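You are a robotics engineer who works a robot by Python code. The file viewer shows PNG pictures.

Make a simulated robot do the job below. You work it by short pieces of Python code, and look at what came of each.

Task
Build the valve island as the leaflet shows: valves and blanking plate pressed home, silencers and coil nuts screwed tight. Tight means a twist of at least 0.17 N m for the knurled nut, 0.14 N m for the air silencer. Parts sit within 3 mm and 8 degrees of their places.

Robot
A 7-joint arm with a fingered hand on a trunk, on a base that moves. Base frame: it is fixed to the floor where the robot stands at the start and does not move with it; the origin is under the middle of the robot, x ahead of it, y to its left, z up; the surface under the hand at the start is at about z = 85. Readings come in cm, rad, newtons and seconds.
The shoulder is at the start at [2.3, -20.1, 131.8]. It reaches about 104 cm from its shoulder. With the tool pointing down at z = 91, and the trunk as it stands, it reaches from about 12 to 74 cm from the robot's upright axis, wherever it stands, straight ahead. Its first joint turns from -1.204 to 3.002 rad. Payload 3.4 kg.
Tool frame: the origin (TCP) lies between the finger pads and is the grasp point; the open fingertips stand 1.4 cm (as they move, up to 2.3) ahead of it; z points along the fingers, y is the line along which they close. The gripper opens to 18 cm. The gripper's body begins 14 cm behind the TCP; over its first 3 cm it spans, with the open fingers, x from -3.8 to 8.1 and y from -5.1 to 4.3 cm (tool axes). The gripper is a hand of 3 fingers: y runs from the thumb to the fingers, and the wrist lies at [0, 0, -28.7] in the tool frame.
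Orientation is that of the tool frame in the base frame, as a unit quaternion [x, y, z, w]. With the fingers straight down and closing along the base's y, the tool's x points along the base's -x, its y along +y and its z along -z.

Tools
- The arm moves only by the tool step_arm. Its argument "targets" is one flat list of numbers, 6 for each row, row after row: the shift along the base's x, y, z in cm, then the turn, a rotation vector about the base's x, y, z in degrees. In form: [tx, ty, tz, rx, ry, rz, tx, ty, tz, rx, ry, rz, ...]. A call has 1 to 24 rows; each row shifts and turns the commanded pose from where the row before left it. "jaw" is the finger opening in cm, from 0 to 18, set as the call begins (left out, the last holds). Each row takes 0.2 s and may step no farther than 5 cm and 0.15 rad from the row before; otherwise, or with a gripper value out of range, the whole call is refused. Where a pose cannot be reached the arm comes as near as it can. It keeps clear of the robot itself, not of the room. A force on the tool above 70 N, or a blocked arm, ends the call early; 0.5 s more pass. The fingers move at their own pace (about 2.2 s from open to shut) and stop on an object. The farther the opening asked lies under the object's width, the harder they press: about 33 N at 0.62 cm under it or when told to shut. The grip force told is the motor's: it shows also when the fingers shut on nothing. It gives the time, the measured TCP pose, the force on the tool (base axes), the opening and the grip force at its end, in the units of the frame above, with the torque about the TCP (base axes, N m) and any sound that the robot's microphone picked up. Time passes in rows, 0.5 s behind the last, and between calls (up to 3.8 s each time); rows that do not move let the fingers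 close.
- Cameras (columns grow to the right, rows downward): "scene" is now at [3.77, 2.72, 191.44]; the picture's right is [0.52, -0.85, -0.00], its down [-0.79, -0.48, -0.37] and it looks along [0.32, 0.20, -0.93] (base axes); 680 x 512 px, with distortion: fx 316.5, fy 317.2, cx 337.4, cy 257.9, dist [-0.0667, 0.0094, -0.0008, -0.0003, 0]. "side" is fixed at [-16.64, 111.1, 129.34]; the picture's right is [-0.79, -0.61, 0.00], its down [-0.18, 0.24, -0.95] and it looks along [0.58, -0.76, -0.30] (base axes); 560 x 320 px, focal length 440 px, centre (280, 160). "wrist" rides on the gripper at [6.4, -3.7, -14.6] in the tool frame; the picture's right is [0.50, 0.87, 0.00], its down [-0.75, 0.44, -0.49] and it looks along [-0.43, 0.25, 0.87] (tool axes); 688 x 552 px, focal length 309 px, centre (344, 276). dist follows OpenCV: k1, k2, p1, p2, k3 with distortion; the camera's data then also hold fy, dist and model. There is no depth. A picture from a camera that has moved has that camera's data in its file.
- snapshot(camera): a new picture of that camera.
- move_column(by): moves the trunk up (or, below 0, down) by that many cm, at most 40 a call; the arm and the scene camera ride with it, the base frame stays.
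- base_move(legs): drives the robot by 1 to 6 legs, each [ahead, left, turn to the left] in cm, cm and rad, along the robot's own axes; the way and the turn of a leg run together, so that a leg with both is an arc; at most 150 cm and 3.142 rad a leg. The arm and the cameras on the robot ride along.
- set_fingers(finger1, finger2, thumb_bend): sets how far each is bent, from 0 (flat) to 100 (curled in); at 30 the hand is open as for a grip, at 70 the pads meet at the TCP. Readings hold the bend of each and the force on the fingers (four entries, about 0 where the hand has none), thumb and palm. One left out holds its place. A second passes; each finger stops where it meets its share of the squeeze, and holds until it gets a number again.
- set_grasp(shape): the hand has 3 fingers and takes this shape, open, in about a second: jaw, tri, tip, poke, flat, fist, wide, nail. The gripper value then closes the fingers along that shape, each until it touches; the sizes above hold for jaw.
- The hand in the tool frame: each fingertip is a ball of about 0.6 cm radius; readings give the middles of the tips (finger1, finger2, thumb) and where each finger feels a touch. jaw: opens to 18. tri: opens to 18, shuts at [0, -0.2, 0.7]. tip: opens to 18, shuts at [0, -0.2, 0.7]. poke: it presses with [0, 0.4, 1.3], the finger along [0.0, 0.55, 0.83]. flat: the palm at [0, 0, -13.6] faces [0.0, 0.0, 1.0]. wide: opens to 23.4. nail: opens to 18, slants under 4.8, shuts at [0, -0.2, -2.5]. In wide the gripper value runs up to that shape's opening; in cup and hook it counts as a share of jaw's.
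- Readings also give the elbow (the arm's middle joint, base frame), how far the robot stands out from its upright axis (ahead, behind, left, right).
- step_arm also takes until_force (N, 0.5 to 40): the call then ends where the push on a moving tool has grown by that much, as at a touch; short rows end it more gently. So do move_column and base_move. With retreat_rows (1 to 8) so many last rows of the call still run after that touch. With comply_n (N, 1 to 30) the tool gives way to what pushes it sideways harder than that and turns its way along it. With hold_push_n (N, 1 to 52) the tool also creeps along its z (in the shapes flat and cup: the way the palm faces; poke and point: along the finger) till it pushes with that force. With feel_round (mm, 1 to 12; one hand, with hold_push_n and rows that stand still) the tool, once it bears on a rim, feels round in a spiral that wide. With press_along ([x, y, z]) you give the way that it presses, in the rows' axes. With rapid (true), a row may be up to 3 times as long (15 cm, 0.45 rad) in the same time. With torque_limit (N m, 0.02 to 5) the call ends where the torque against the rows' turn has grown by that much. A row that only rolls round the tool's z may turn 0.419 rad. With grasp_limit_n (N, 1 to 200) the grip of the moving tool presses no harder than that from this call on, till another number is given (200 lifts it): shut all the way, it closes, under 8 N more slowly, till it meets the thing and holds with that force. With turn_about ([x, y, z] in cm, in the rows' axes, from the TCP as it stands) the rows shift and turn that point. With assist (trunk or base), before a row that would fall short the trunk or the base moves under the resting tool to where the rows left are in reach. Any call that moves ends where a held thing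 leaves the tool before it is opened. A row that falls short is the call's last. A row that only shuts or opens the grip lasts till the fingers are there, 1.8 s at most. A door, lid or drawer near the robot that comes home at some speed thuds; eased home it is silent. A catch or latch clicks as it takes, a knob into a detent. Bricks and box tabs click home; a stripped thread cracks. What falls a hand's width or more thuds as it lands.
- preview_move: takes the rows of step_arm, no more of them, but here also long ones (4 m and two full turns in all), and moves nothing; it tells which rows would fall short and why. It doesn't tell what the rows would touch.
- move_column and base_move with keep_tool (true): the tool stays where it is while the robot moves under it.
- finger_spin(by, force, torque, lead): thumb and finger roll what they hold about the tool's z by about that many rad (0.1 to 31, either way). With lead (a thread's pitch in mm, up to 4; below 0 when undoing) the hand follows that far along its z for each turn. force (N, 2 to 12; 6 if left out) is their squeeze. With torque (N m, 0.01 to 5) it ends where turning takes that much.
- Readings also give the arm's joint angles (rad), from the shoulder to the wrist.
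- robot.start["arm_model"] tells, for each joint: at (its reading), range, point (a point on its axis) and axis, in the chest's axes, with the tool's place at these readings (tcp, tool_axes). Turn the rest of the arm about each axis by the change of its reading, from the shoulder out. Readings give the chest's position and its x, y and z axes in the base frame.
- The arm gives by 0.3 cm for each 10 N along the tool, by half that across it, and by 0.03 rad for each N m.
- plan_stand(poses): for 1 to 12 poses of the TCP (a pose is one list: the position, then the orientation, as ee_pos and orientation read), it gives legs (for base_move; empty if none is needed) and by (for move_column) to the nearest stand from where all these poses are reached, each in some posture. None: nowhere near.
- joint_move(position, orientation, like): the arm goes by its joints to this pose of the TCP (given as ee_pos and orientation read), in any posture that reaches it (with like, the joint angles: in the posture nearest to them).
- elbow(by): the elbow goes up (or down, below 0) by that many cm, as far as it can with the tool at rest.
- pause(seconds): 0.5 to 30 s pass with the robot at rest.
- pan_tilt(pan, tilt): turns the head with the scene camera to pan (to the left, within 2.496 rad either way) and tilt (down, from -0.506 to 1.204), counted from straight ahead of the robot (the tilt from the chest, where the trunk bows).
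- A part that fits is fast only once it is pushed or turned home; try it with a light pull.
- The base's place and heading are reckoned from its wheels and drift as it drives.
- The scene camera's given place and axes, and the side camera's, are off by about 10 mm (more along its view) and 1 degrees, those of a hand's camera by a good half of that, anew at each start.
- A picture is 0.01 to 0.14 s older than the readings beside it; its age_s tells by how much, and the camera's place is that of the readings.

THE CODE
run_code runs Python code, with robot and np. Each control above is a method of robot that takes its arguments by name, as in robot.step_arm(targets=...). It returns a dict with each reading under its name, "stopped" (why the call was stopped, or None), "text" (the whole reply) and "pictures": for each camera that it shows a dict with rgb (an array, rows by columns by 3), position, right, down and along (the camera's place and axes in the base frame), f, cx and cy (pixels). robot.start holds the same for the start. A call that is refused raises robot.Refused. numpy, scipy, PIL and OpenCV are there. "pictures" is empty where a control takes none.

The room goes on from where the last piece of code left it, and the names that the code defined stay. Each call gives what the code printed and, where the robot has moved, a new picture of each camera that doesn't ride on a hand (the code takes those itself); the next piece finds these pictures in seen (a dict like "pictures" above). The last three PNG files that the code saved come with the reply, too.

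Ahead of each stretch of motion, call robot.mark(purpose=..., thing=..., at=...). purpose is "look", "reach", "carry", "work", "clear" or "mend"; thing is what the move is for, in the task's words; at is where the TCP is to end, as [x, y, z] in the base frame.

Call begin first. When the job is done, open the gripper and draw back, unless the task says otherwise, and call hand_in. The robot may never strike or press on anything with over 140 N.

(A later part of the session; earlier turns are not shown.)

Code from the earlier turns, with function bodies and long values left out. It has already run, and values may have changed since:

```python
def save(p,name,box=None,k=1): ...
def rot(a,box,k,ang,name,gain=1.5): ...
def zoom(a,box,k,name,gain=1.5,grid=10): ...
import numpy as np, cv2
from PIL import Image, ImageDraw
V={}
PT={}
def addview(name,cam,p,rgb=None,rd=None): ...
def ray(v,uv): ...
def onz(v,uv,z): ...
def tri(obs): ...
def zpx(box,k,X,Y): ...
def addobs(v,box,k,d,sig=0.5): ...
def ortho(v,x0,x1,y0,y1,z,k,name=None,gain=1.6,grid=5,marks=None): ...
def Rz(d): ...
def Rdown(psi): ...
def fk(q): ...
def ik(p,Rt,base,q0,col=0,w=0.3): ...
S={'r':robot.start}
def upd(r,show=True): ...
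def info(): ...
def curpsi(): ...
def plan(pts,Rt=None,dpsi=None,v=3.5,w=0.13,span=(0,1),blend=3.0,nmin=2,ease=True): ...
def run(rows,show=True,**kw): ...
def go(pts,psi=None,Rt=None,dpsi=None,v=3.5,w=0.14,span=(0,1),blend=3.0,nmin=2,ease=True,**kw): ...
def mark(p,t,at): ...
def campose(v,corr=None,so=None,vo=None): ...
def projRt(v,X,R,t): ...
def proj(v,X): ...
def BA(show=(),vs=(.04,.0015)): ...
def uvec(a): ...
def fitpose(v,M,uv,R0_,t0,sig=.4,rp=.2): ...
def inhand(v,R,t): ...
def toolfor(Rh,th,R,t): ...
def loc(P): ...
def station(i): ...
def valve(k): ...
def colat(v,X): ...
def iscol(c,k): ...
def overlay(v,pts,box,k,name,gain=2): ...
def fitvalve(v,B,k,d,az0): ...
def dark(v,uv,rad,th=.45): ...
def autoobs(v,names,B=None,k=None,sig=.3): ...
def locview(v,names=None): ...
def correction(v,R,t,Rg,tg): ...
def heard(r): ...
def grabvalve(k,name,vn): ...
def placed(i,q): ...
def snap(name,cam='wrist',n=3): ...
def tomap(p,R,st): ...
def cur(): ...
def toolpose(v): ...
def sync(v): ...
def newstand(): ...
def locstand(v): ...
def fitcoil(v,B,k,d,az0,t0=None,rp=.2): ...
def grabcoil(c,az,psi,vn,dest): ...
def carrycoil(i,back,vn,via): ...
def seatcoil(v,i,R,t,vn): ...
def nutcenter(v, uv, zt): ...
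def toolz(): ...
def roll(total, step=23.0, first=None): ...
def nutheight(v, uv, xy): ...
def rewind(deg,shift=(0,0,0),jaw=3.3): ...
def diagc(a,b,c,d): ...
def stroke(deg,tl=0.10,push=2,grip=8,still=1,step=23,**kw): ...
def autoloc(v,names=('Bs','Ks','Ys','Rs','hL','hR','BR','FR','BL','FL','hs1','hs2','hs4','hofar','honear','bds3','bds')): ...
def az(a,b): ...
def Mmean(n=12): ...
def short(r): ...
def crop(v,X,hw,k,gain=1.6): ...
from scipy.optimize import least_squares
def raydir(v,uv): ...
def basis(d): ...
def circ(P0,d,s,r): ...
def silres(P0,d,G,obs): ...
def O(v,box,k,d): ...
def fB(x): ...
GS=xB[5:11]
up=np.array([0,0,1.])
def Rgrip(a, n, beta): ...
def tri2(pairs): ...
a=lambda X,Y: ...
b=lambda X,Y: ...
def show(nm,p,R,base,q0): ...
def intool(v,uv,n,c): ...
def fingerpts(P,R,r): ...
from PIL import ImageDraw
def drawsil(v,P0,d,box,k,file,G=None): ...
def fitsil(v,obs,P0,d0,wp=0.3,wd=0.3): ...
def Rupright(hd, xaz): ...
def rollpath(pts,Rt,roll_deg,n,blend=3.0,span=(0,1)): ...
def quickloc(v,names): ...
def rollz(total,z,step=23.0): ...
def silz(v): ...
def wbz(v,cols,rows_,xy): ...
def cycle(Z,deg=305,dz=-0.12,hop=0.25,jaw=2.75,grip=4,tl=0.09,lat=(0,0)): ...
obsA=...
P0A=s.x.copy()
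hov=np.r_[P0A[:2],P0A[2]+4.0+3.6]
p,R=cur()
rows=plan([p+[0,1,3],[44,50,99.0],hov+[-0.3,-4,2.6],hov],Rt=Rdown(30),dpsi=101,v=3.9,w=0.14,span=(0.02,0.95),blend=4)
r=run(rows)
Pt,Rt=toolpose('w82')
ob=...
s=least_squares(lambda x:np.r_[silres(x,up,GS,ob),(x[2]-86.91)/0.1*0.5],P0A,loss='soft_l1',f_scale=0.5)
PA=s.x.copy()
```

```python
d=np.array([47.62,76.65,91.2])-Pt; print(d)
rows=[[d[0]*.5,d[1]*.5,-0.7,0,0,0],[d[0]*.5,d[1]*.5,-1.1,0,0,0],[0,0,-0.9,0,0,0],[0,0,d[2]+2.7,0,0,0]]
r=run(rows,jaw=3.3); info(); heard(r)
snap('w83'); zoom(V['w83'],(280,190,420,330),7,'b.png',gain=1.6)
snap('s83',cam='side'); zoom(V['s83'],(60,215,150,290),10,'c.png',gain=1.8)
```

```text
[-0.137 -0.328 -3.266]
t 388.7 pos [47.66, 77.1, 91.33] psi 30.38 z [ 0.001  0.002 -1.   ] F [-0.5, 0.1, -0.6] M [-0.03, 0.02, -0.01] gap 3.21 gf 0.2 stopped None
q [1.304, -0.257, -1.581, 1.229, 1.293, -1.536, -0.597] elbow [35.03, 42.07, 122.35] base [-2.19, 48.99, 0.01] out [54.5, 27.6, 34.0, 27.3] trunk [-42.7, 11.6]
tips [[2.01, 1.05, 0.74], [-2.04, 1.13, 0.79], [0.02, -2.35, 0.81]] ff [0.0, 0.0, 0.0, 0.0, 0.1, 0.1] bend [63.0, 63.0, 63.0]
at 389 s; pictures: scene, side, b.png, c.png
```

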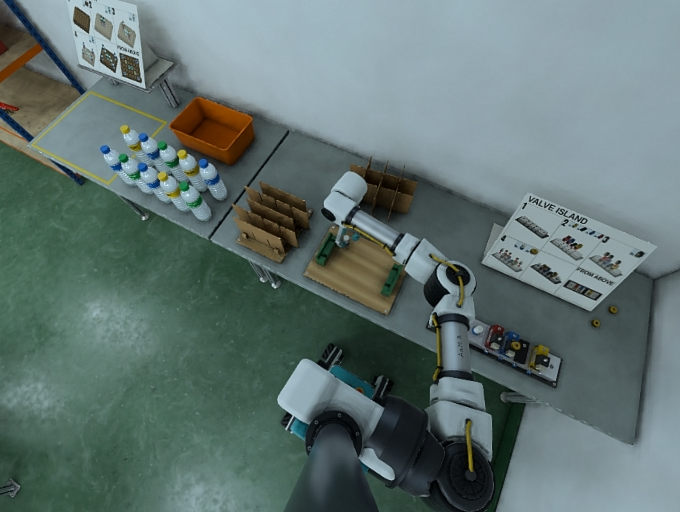

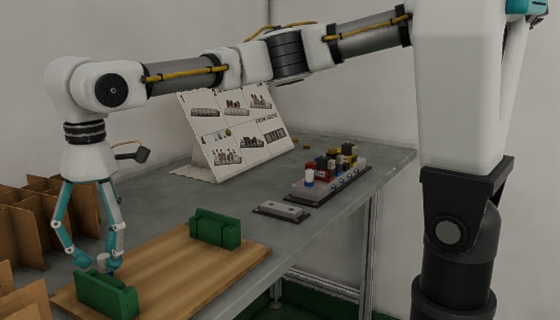

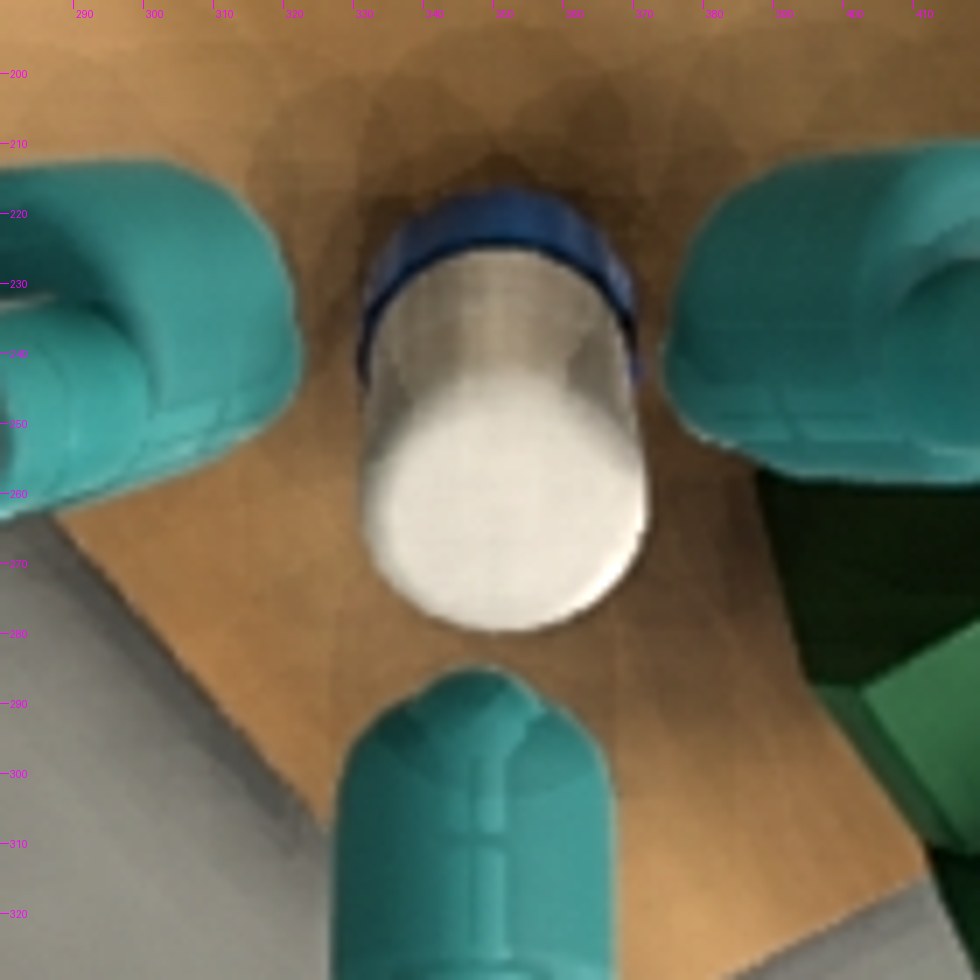

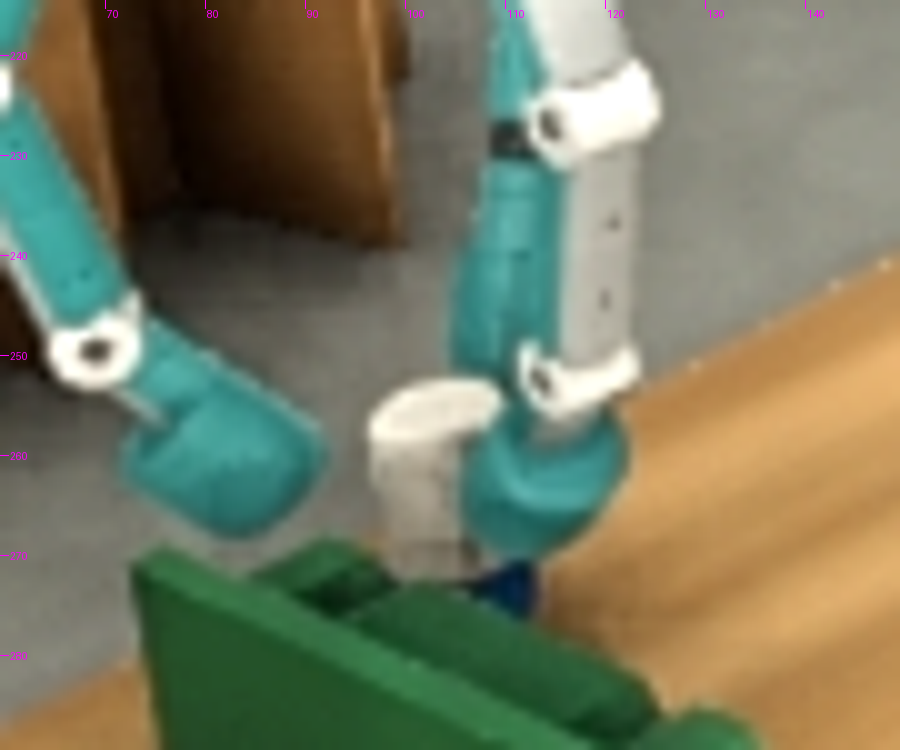

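```python
r=run([[-0.13,0.03,-0.03,0,0,0],[0,0,0,0,0,0],[0,0,0,0,0,0],[0,0,0,0,0,0]],jaw=0,grasp_limit_n=8); info(); print(r['touch']); heard(r)
snap('w84'); zoom(V['w84'],(280,190,420,330),7,'b.png',gain=1.6)
p,R=cur(); print(p)
tg=np.array([PT['hR'][0],PT['hR'][1],94.8])
rows=plan([p+[0,0,6.5],[47,56,101.5],[46,12,103.0],[44.6,-1.5,102.3],tg],Rt=Rdown(85),dpsi=55,v=4.4,w=0.14,span=(0.05,0.9),blend=3.5)
print(len(rows)); print(np.round(rows,2))
```

```text
t 390.1 pos [47.46, 76.94, 91.23] psi 30.27 z [ 0.001  0.002 -1.   ] F [-0.1, -0.1, 0.2] M [-0.01, -0.04, -0.02] gap 1.74 gf 7.8 stopped None
q [1.302, -0.257, -1.581, 1.236, 1.293, -1.538, -0.593] elbow [35.18, 42.12, 122.25] base [-2.19, 48.99, 0.01] out [54.3, 27.6, 33.6, 27.3] trunk [-42.7, 11.6]
tips [[1.41, 0.9, 0.69], [-1.28, 0.63, 0.7], [0.01, -1.29, 0.67]] ff [7.6, 7.5, 0.0, 0.0, 7.9, 0.0] bend [66.0, 66.0, 67.0]
[[1.09, 0.69, 0.73], [-0.85, 0.59, 0.62], [0.11, -0.89, 0.72]]
[47.757 76.5   91.23 ]
23
[[ 0.    0.    1.56  0.    0.    0.  ]
 [-0.01 -0.36  3.47 -0.    0.    0.39]
 [-0.13 -3.48  2.17 -0.01  0.    3.07]
 [-0.16 -4.23  0.78 -0.01  0.    3.07]
 [-0.16 -4.23  0.78 -0.01  0.    3.07]
 [-0.16 -4.23  0.78 -0.01  0.    3.07]
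 [-0.14 -4.25  0.63 -0.01  0.    3.07]
 [-0.11 -4.29  0.26 -0.01  0.    3.07]
 [-0.1  -4.3   0.15 -0.01  0.    3.07]
 [-0.1  -4.3   0.15 -0.01  0.    3.07]
 [-0.1  -4.3   0.15 -0.01  0.    3.07]
 [-0.1  -4.3   0.15 -0.01  0.    3.07]
 [-0.1  -4.3   0.15 -0.01 -0.    3.07]
 [-0.1  -4.3   0.15 -0.01 -0.    3.07]
 [-0.1  -4.3   0.15 -0.01 -0.    3.07]
 [-0.1  -4.3   0.15 -0.01 -0.    3.07]
 [-0.14 -4.29  0.1  -0.01 -0.    3.07]
 [-0.34 -4.28 -0.11 -0.01 -0.    3.07]
 [-0.44 -4.27 -0.22 -0.01 -0.    3.07]
 [-0.45 -4.21 -0.58 -0.01 -0.    2.5 ]
 [-0.33 -2.38 -3.36  0.    0.    0.  ]
 [-0.13 -0.63 -2.74  0.    0.    0.  ]
 [-0.05 -0.26 -1.13  0.    0.    0.  ]]
at 390 s; pictures: scene, side, b.png
```

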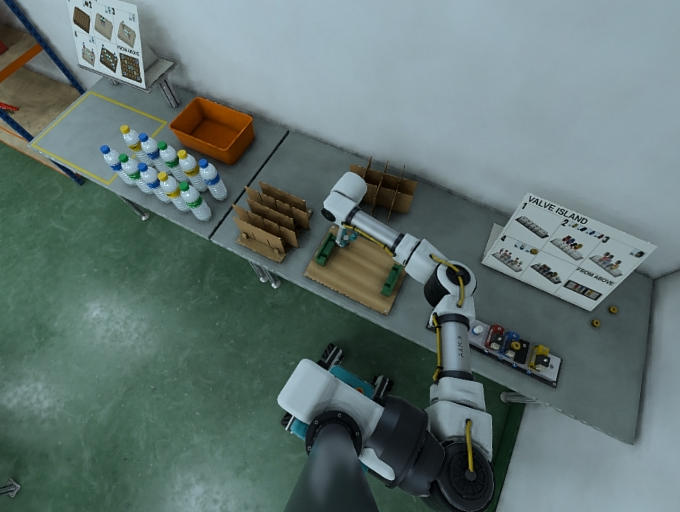

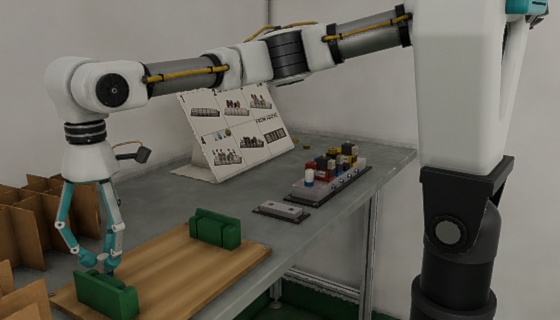

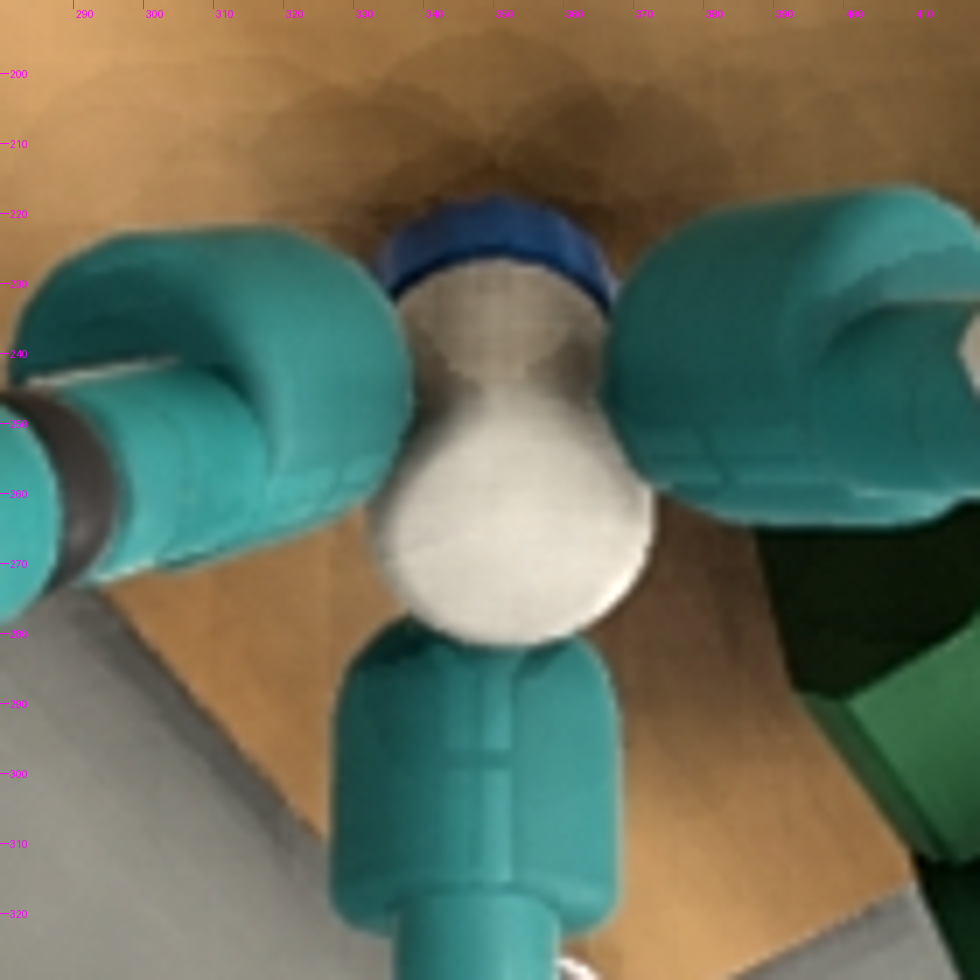

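```python
mark('carry','air silencer',[44.1,-2.8,93.3])
rows=plan([p+[0,0,6.5],[47,56,101.5],[46,12,103.0],[44.5,-2.9,102.3],tg+[0,0,0.1]],Rt=Rdown(85),dpsi=55,v=4.3,w=0.14,span=(0.05,0.9),blend=3.0)
print(len(rows)); print(np.round(rows[-6:],2))
pv=robot.preview_move(targets=[float(x) for x in np.ravel(rows[:24])])['text']; print(pv)
assert 'every row' in pv
r=run(rows); info(); print(r['touch']); heard(r)
snap('w85'); save(V['w85'],'a.png',k=2); zoom(V['w85'],(280,180,420,320),7,'b.png',gain=2.0)
```

```text
24
[[-0.39 -4.13 -0.16 -0.01 -0.    2.93]
 [-0.42 -4.13 -0.19 -0.01 -0.    2.93]
 [-0.42 -4.1  -0.4  -0.01 -0.    2.09]
 [-0.28 -1.78 -3.44  0.    0.    0.  ]
 [-0.1  -0.12 -2.71  0.    0.    0.  ]
 [-0.04 -0.05 -1.12  0.    0.    0.  ]]
every row is in reach
fingertips at the last pose, as now bent (base frame): [[43.0, -4.0, 94.2], [43.4, -1.3, 94.2], [45.3, -2.7, 94.2]]
t 396.1 pos [44.03, -2.77, 94.77] psi 85.22 z [-0.001  0.001 -1.   ] F [0.1, 0.5, -0.4] M [0.02, 0.0, 0.02] gap 1.71 gf 7.6 stopped None
q [1.22, 1.45, -1.398, 1.894, 1.464, -1.412, -2.597] elbow [8.04, -8.84, 130.0] base [-2.19, 48.99, 0.01] out [52.7, 28.0, 25.9, 65.7] trunk [-42.7, 11.6]
tips [[1.41, 0.9, 0.69], [-1.16, 0.89, 0.71], [0.01, -1.29, 0.67]] ff [8.1, 7.9, 0.1, 0.0, 7.0, 0.0] bend [66.0, 66.0, 67.0]
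[[1.17, 0.61, 0.68], [-0.92, 0.62, 0.71], [0.15, -0.85, 0.69]]
at 396 s; pictures: scene, side, a.png, b.png
```

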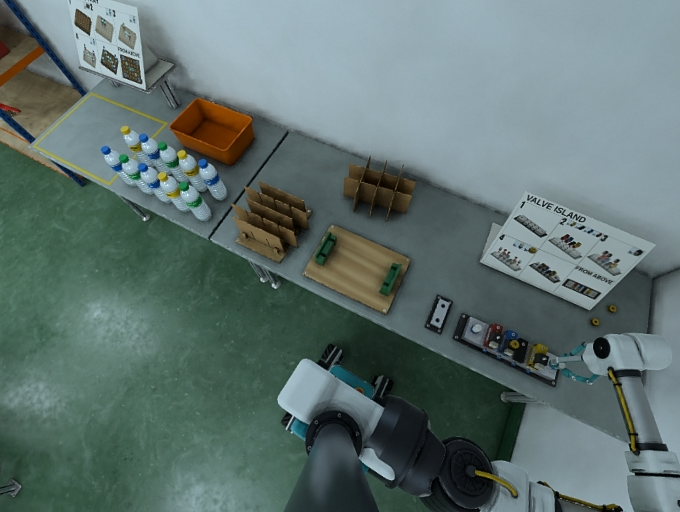

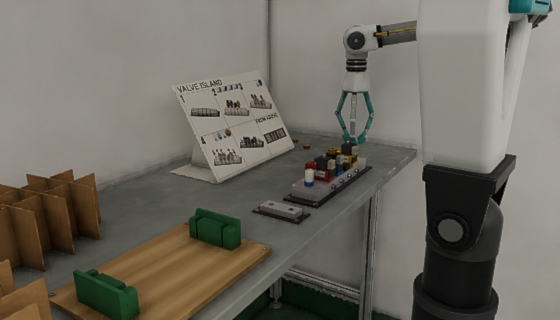

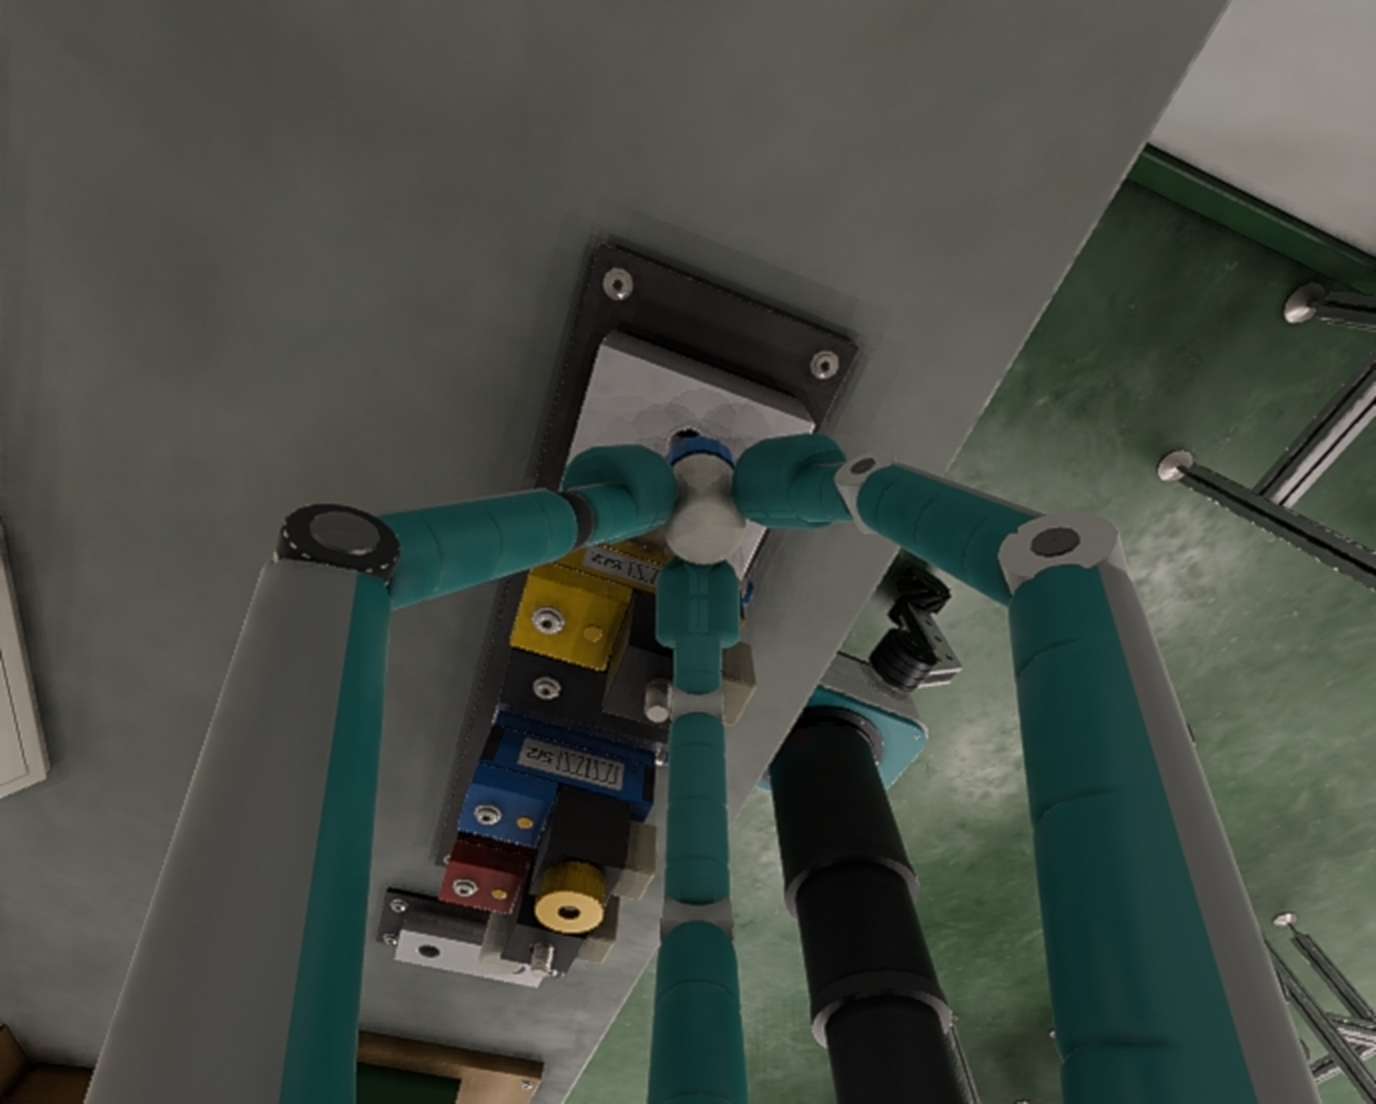

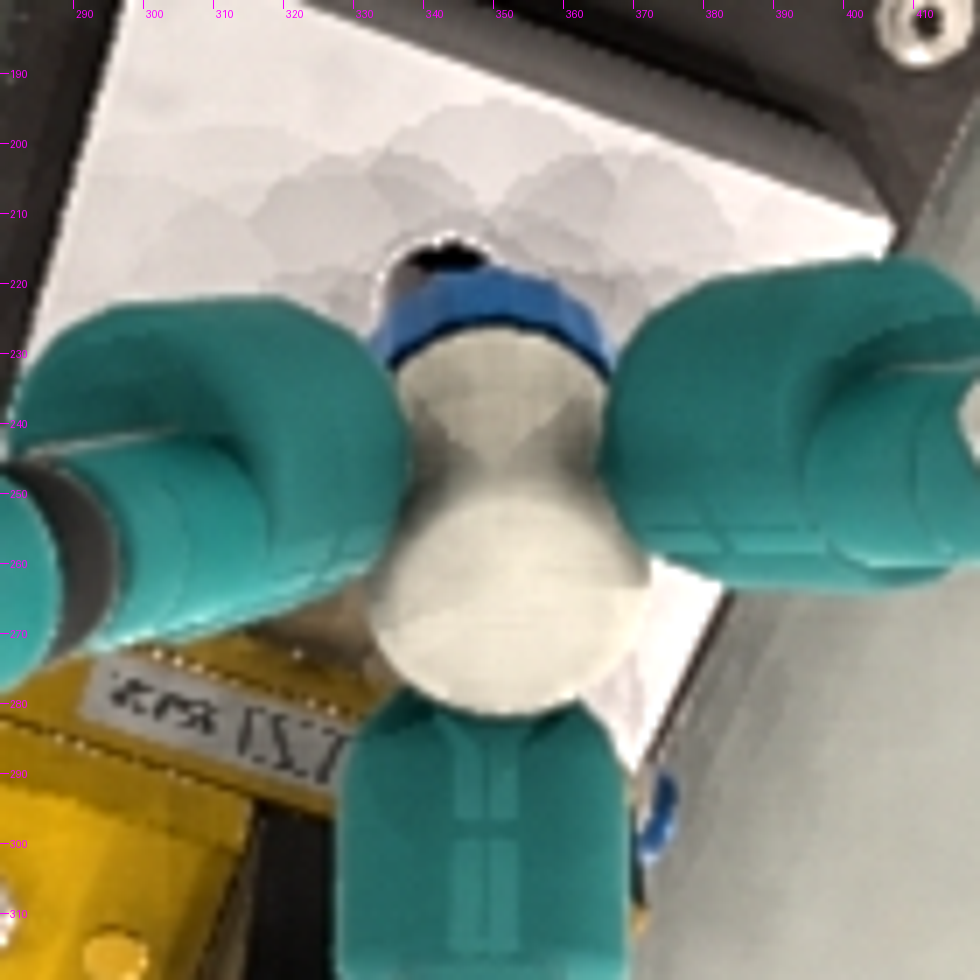

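```python
autoobs('w85',{'BR':(618,284),'FR':(825,364),'Ys':(547,622),'Ks':(546,689),'Bs':(487,816),'Rs':(464,888),'hofar':(428,951)})
locview('w85'); Pt,Rt=toolpose('w85'); print(Pt,Rt[:,2])
ob=O('w85',(280,180),7,{'w':[(368,580),(650,580)],'wb':[(400,368),(445,336),(495,326),(545,336),(595,368)],'cb':[(430,281),(495,268),(555,282)],'top':[(385,645),(440,701),(510,717),(575,701),(637,645)]})
res=fitsil('w85',ob,Pt+Rt@np.array([0.05,0.15,4.2]),-Rt[:,2],wp=0.1,wd=0.03)
print('thread end',(res[0]-0.85*res[1]).round(2),'hole',PT['hR'])
zoom(V['w85'],(280,180,420,320),7,'b.png',gain=2.0); drawsil('w85',res[0],res[1],(280,180),7,'b.png')
im=Image.open('b.png'); dr=ImageDraw.Draw(im); U=(proj(V['w85'],circ(PT['hR'],up,0,0.675))-[280,180]+.5)*7; dr.line([tuple(x) for x in U],fill=(0,255,0)); im.save('b.png')
```

```text
[('BR', [-0.1, 0.7]), ('FR', [0.0, 1.3]), ('Ys', [-0.0, 1.2]), ('Ks', [0.0, 1.6]), ('Bs', [-0.4, 1.3]), ('Rs', [-0.2, 1.8]), ('hofar', [0.6, 0.1])]
view off [ 0.125  0.009 -0.121 -0.001 -0.001  0.001] [('BR', 0.4), ('FR', 0.4), ('Ys', 0.2), ('Ks', 0.4), ('Bs', 0.2), ('Rs', 0.1), ('hofar', 0.2)]
[43.952 -3.297 94.73 ] [-0.002 -0.002 -1.   ]
res [-0.5 -1.1  0.2  0.4  0.4  0.1  0.1 -0.1 -0.3 -0.3 -0.   0.1  0.1 -0.   0.3]
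shoulder [43.85 -3.33 90.53] axis [-0.033 -0.     0.999] | in tool [0.04 0.09 4.2 ] [ 0.006  0.035 -0.999]
thread end [43.88 -3.33 89.68] hole [44.234 -3.228 88.302]
at 396 s; pictures: b.png
```

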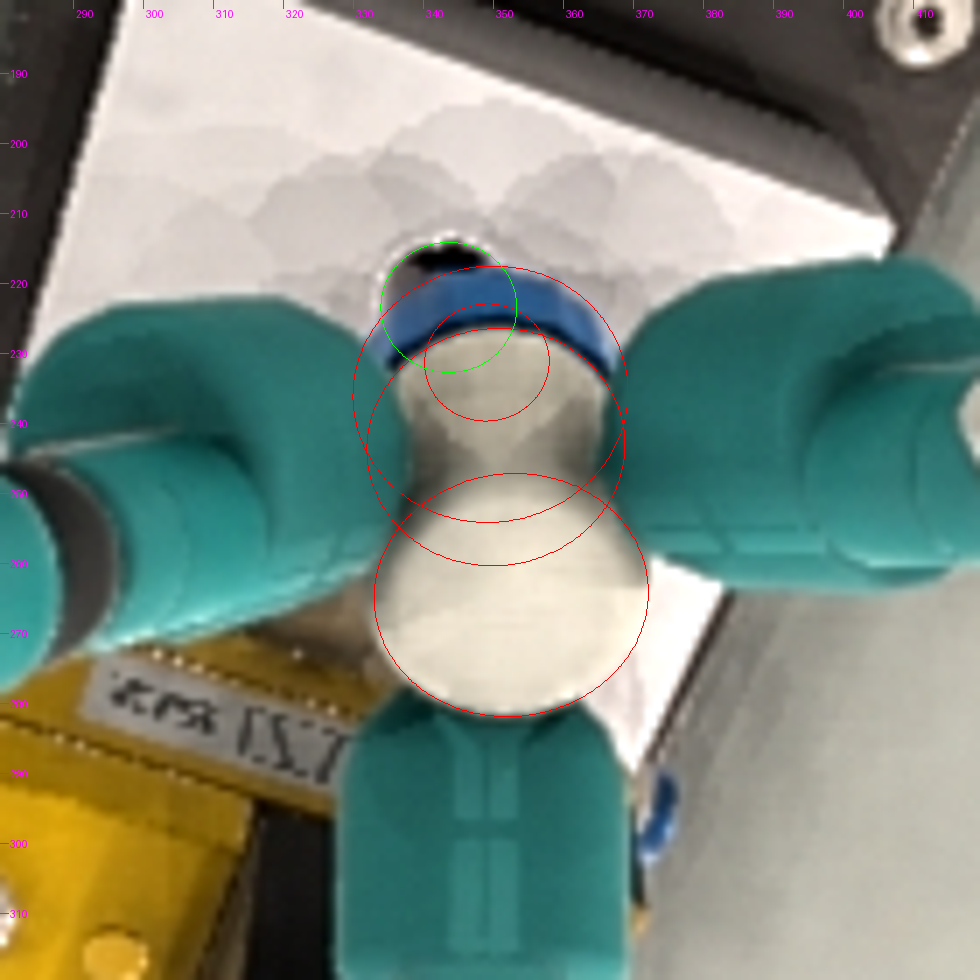

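```python
sync('w85'); z0=S['r']['ee_pos'][2]
rows=[[0.17,0.05,-0.3,0,0,0],[0.18,0.05,-0.45,0,0,0],[0,0,-0.35,0,0,0]]+[[0,0,-0.15,0,0,0]]*8
r=run(rows,until_force=2.5); info(); print(r['touch']); heard(r); print('dz',r['ee_pos'][2]-z0)
snap('w86'); save(V['w86'],'a.png',k=2); zoom(V['w86'],(280,180,420,320),7,'b.png',gain=2.0)
```

```text
t 398.4 pos [44.51, -2.69, 93.25] psi 85.22 z [ 0.003 -0.003 -1.   ] F [3.2, -2.6, -0.5] M [-0.02, -0.03, -0.03] gap 1.67 gf 8.4 stopped stopped in row 9: the force on the tool changed by as much as was asked; the commanded pose now lies on the row's line, as far along as the tool got
q [1.196, 1.433, -1.407, 1.88, 1.445, -1.381, -2.592] elbow [8.68, -8.59, 129.73] base [-2.19, 48.99, 0.01] out [53.1, 28.0, 25.9, 65.6] trunk [-42.8, 11.5]
tips [[1.46, 0.87, 0.7], [-1.12, 0.68, 0.68], [-0.04, -1.31, 0.79]] ff [8.0, 7.1, 0.1, 0.0, 7.5, 0.0] bend [66.0, 67.0, 67.0]
[[1.12, 0.62, 0.64], [-0.8, 0.51, 0.7], [0.09, -1.0, 0.8]]
dz -1.519999999999996
at 398 s; pictures: scene, side, a.png, b.png
```

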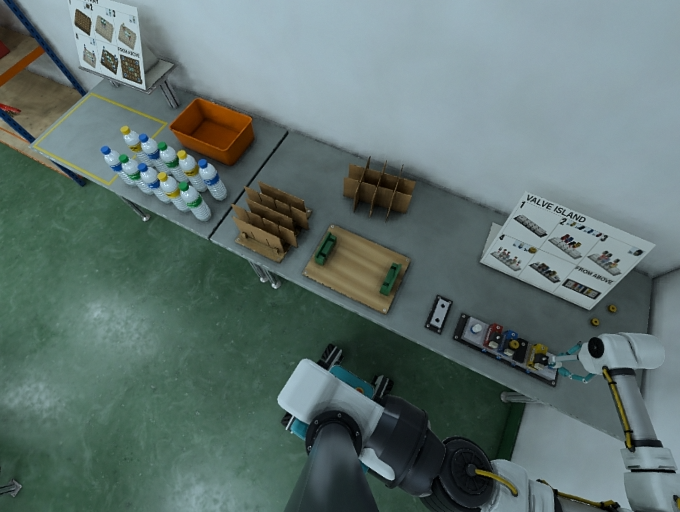

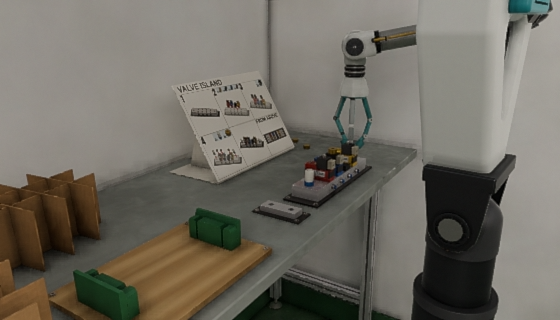

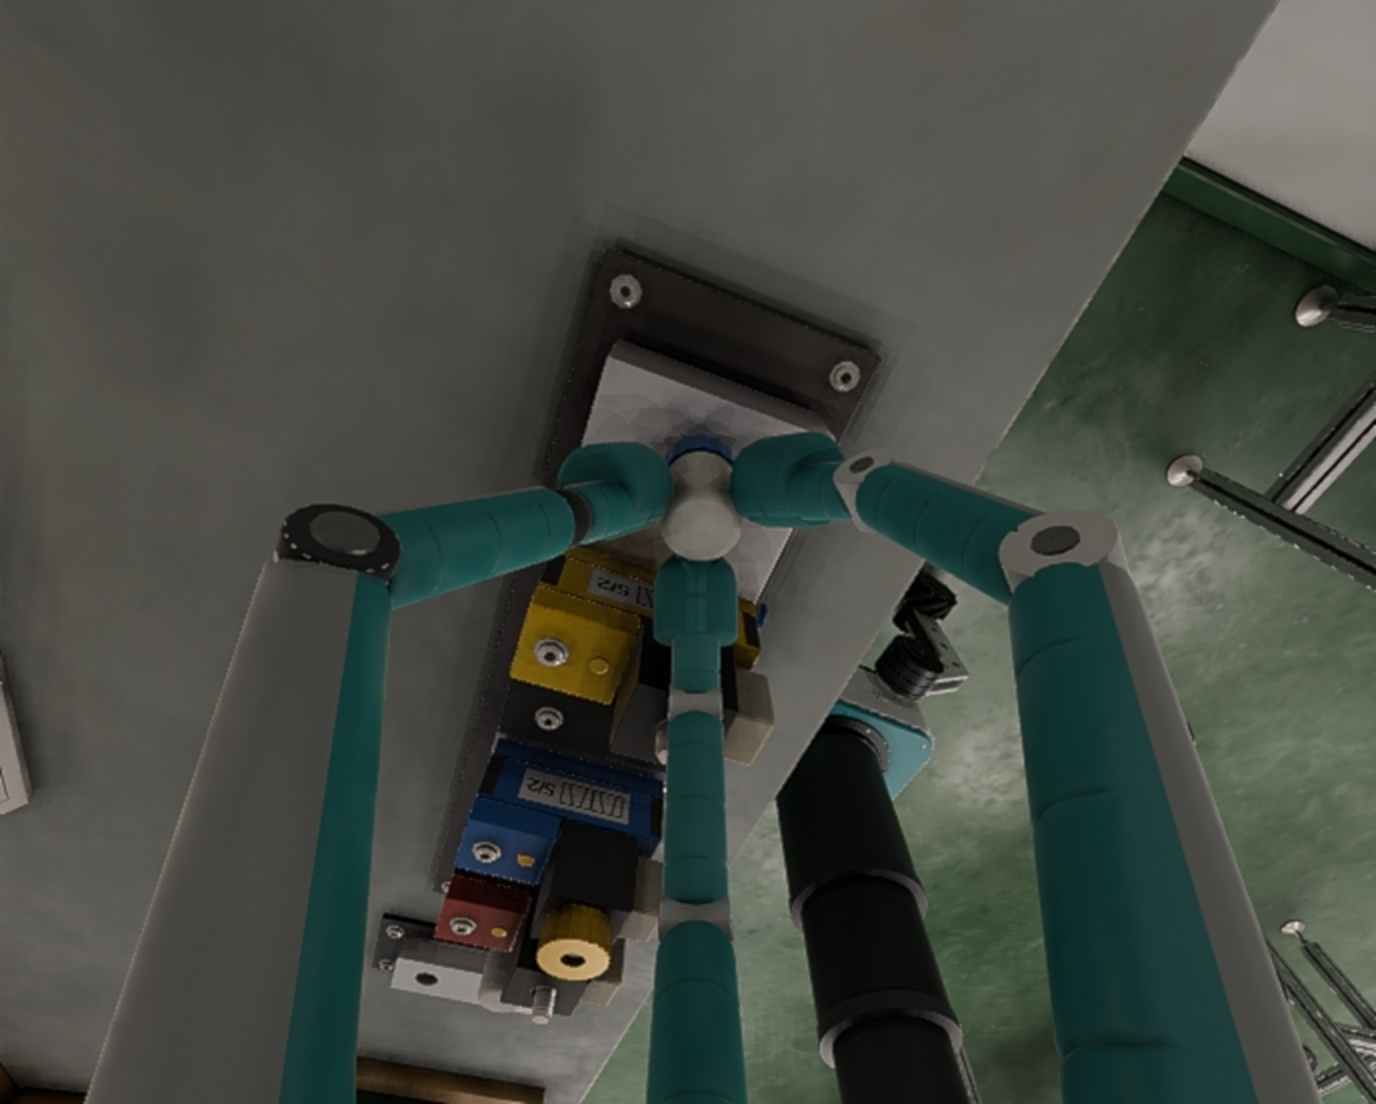

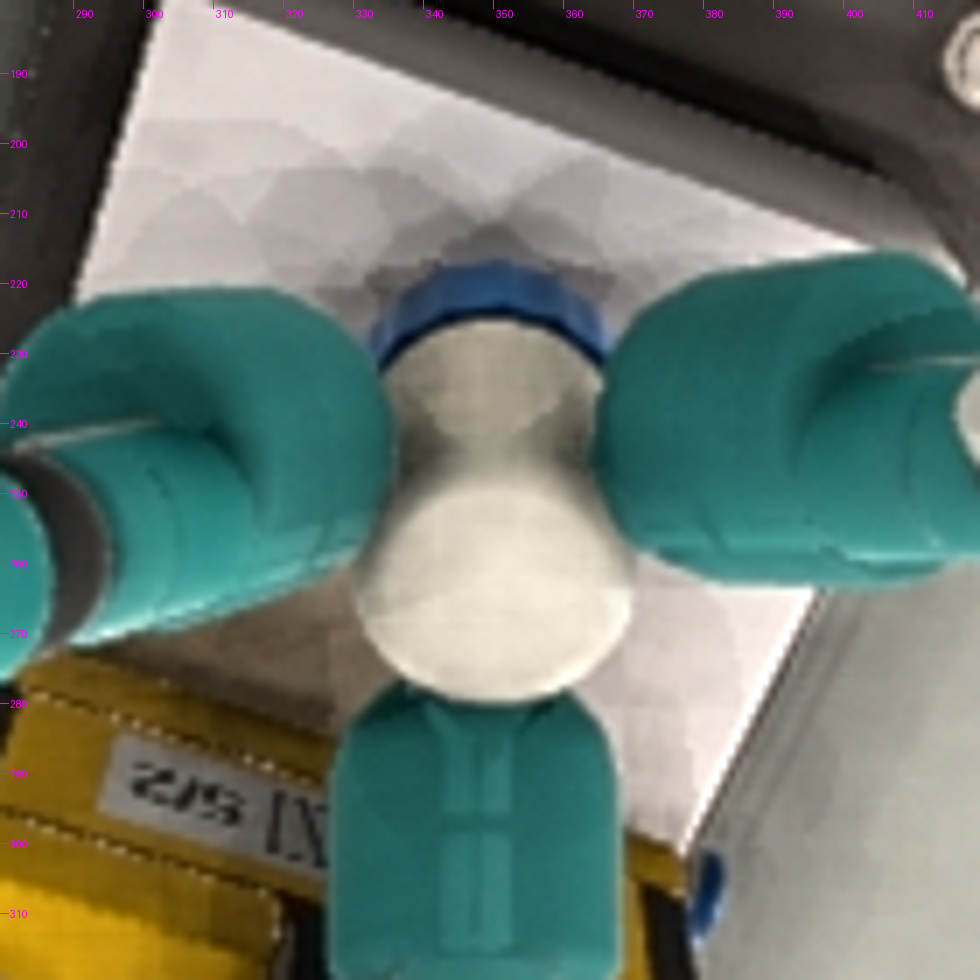

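```python
autoobs('w86',{'BR':(625,291),'FR':(845,376),'Ys':(549,654),'Ks':(548,719),'Bs':(486,854),'Rs':(461,927),'hofar':(426,978)})
locview('w86'); Pt,Rt=toolpose('w86'); print(Pt,Rt[:,2])
ob=O('w86',(280,180),7,{'w':[(355,575),(636,575)],'wb':[(390,362),(435,331),(490,320),(540,331),(592,362)],'cb':[(425,274),(490,261),(550,275)],'top':[(372,635),(425,688),(495,704),(560,688),(622,635)]})
res=fitsil('w86',ob,Pt+Rt@np.array([0.05,0.05,4.2]),up.copy(),wp=0.1,wd=0.03)
ZR=np.array([-0.02,0.222,-0.975]); ZR/=np.linalg.norm(ZR)
print(robot.preview_move(targets=[0,0,0,12.8,1.1,0]+[float(x) for x in np.ravel(rollz(310,ZR))])['text'])
```

```text
[('BR', [0.2, 0.5]), ('FR', [0.5, 1.2]), ('Ys', [0.6, 1.4]), ('Ks', [0.2, 1.7]), ('Bs', [-0.5, 1.3]), ('Rs', [0.2, 1.6]), ('hofar', [0.3, 0.6])]
view off [ 0.043  0.056  0.01   0.001 -0.     0.001] [('BR', 0.3), ('FR', 0.3), ('Ys', 0.3), ('Ks', 0.4), ('Bs', 0.3), ('Rs', 0.1), ('hofar', 0.2)]
[44.347 -3.15  93.124] [-0.001 -0.003 -1.   ]
res [-0.7 -1.1  0.2  0.1  0.  -0.2  0.4  0.  -0.2 -0.1  0.   0.1 -0.1 -0.2  0.3]
shoulder [44.3  -3.2  88.85] axis [-0.012 -0.002  1.   ] | in tool [0.04 0.04 4.28] [ 0.007  0.013 -1.   ]
every row is in reach
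fingertips at the last pose, as now bent (base frame): [[44.8, -3.9, 92.2], [43.0, -2.1, 92.7], [45.4, -1.4, 92.7]]
at 398 s; pictures: scene, side
```

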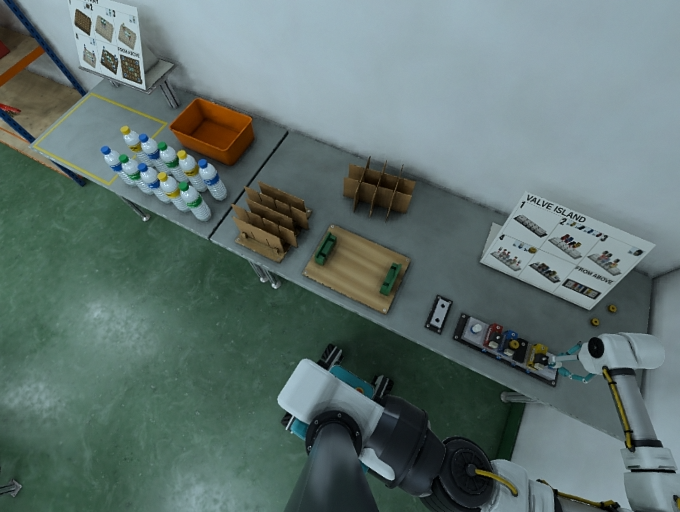

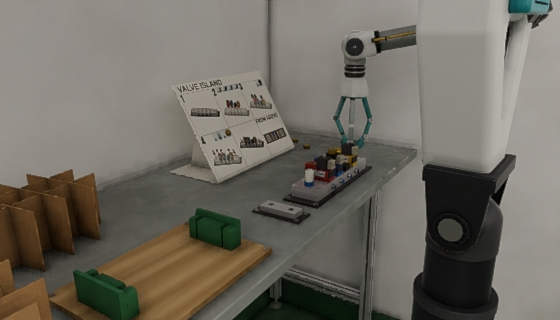

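```python
mark('work','air silencer',[44.3,-2.85,92.5])
rows=[[0.01,-0.02,-0.04,2.5,0.2,0],[0.01,-0.03,-0.05,3.9,0.3,0],[0,-0.03,-0.05,3.9,0.3,0],[0,0,-0.03,2.6,0.2,0]]
r=run(rows,jaw=0,grasp_limit_n=4,turn_about=[0,0,-0.7]); info(); heard(r)
snap('w87'); zoom(V['w87'],(280,180,420,320),7,'a.png',gain=2.0)
ob=None
print(toolz())
```

```text
t 399.8 pos [44.38, -2.85, 93.27] psi 84.89 z [-0.014  0.221 -0.975] F [0.7, -4.1, 2.7] M [-0.1, -0.01, -0.01] gap 1.92 gf 4.0 stopped None
q [1.189, 1.431, -1.365, 1.698, 1.71, -1.356, -2.82] elbow [8.71, -8.61, 129.52] base [-2.19, 48.99, 0.01] out [53.3, 28.1, 25.9, 65.1] trunk [-42.8, 11.5]
tips [[1.43, 0.83, 0.63], [-1.28, 0.74, 0.7], [0.09, -1.44, 0.72]] ff [6.3, 3.4, 0.0, 0.0, 4.1, 0.0] bend [66.0, 66.0, 66.0]
[-0.014  0.221 -0.975]
at 400 s; pictures: scene, side, a.png
```

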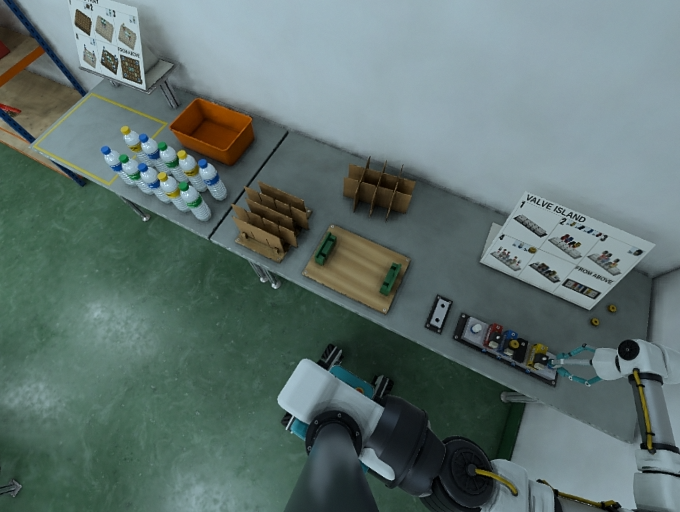

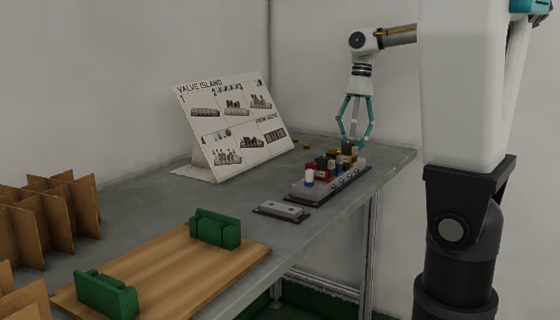

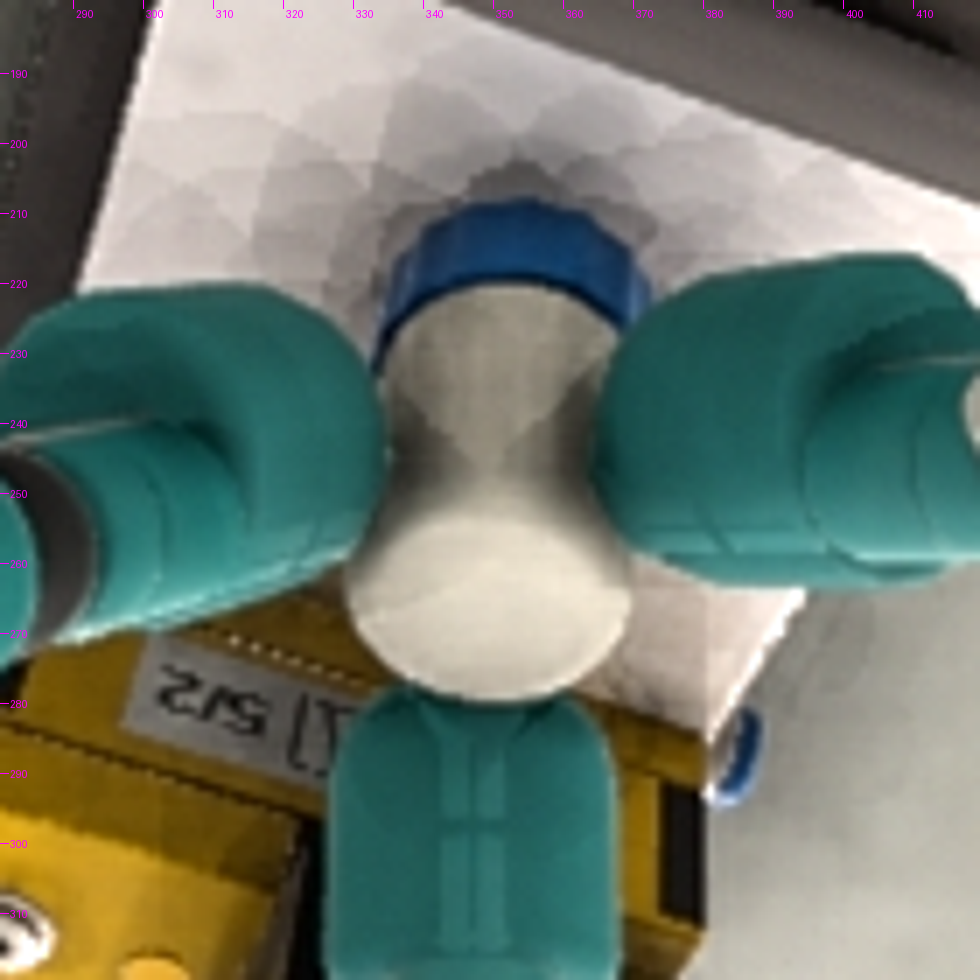

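```python
ZR=np.array([-0.017,0.222,-0.975]); ZR/=np.linalg.norm(ZR)
r=run([[0,-0.1,0,0,0,0]]+rollz(318,ZR),hold_push_n=2,torque_limit=0.09); info(); heard(r)
snap('w88'); save(V['w88'],'a.png',k=2); zoom(V['w88'],(280,180,420,320),7,'b.png',gain=2.0)
```

```text
t 404.1 pos [44.42, -2.84, 93.28] psi 128.36 z [-0.021  0.223 -0.975] F [-0.3, -2.1, 2.4] M [-0.03, -0.02, 0.01] gap 1.82 gf 4.1 stopped None
q [1.052, 1.422, -1.21, 1.691, 1.695, -1.382, 2.723] elbow [8.74, -8.52, 128.73] base [-2.18, 48.99, 0.01] out [55.8, 28.1, 25.9, 65.1] trunk [-42.8, 11.5]
tips [[1.43, 0.83, 0.63], [-1.5, 0.61, 0.65], [-0.03, -1.39, 0.71]] ff [5.0, 3.7, 0.0, 0.1, 3.5, 0.0] bend [66.0, 66.0, 67.0]
at 404 s; pictures: scene, side, a.png, b.png
```

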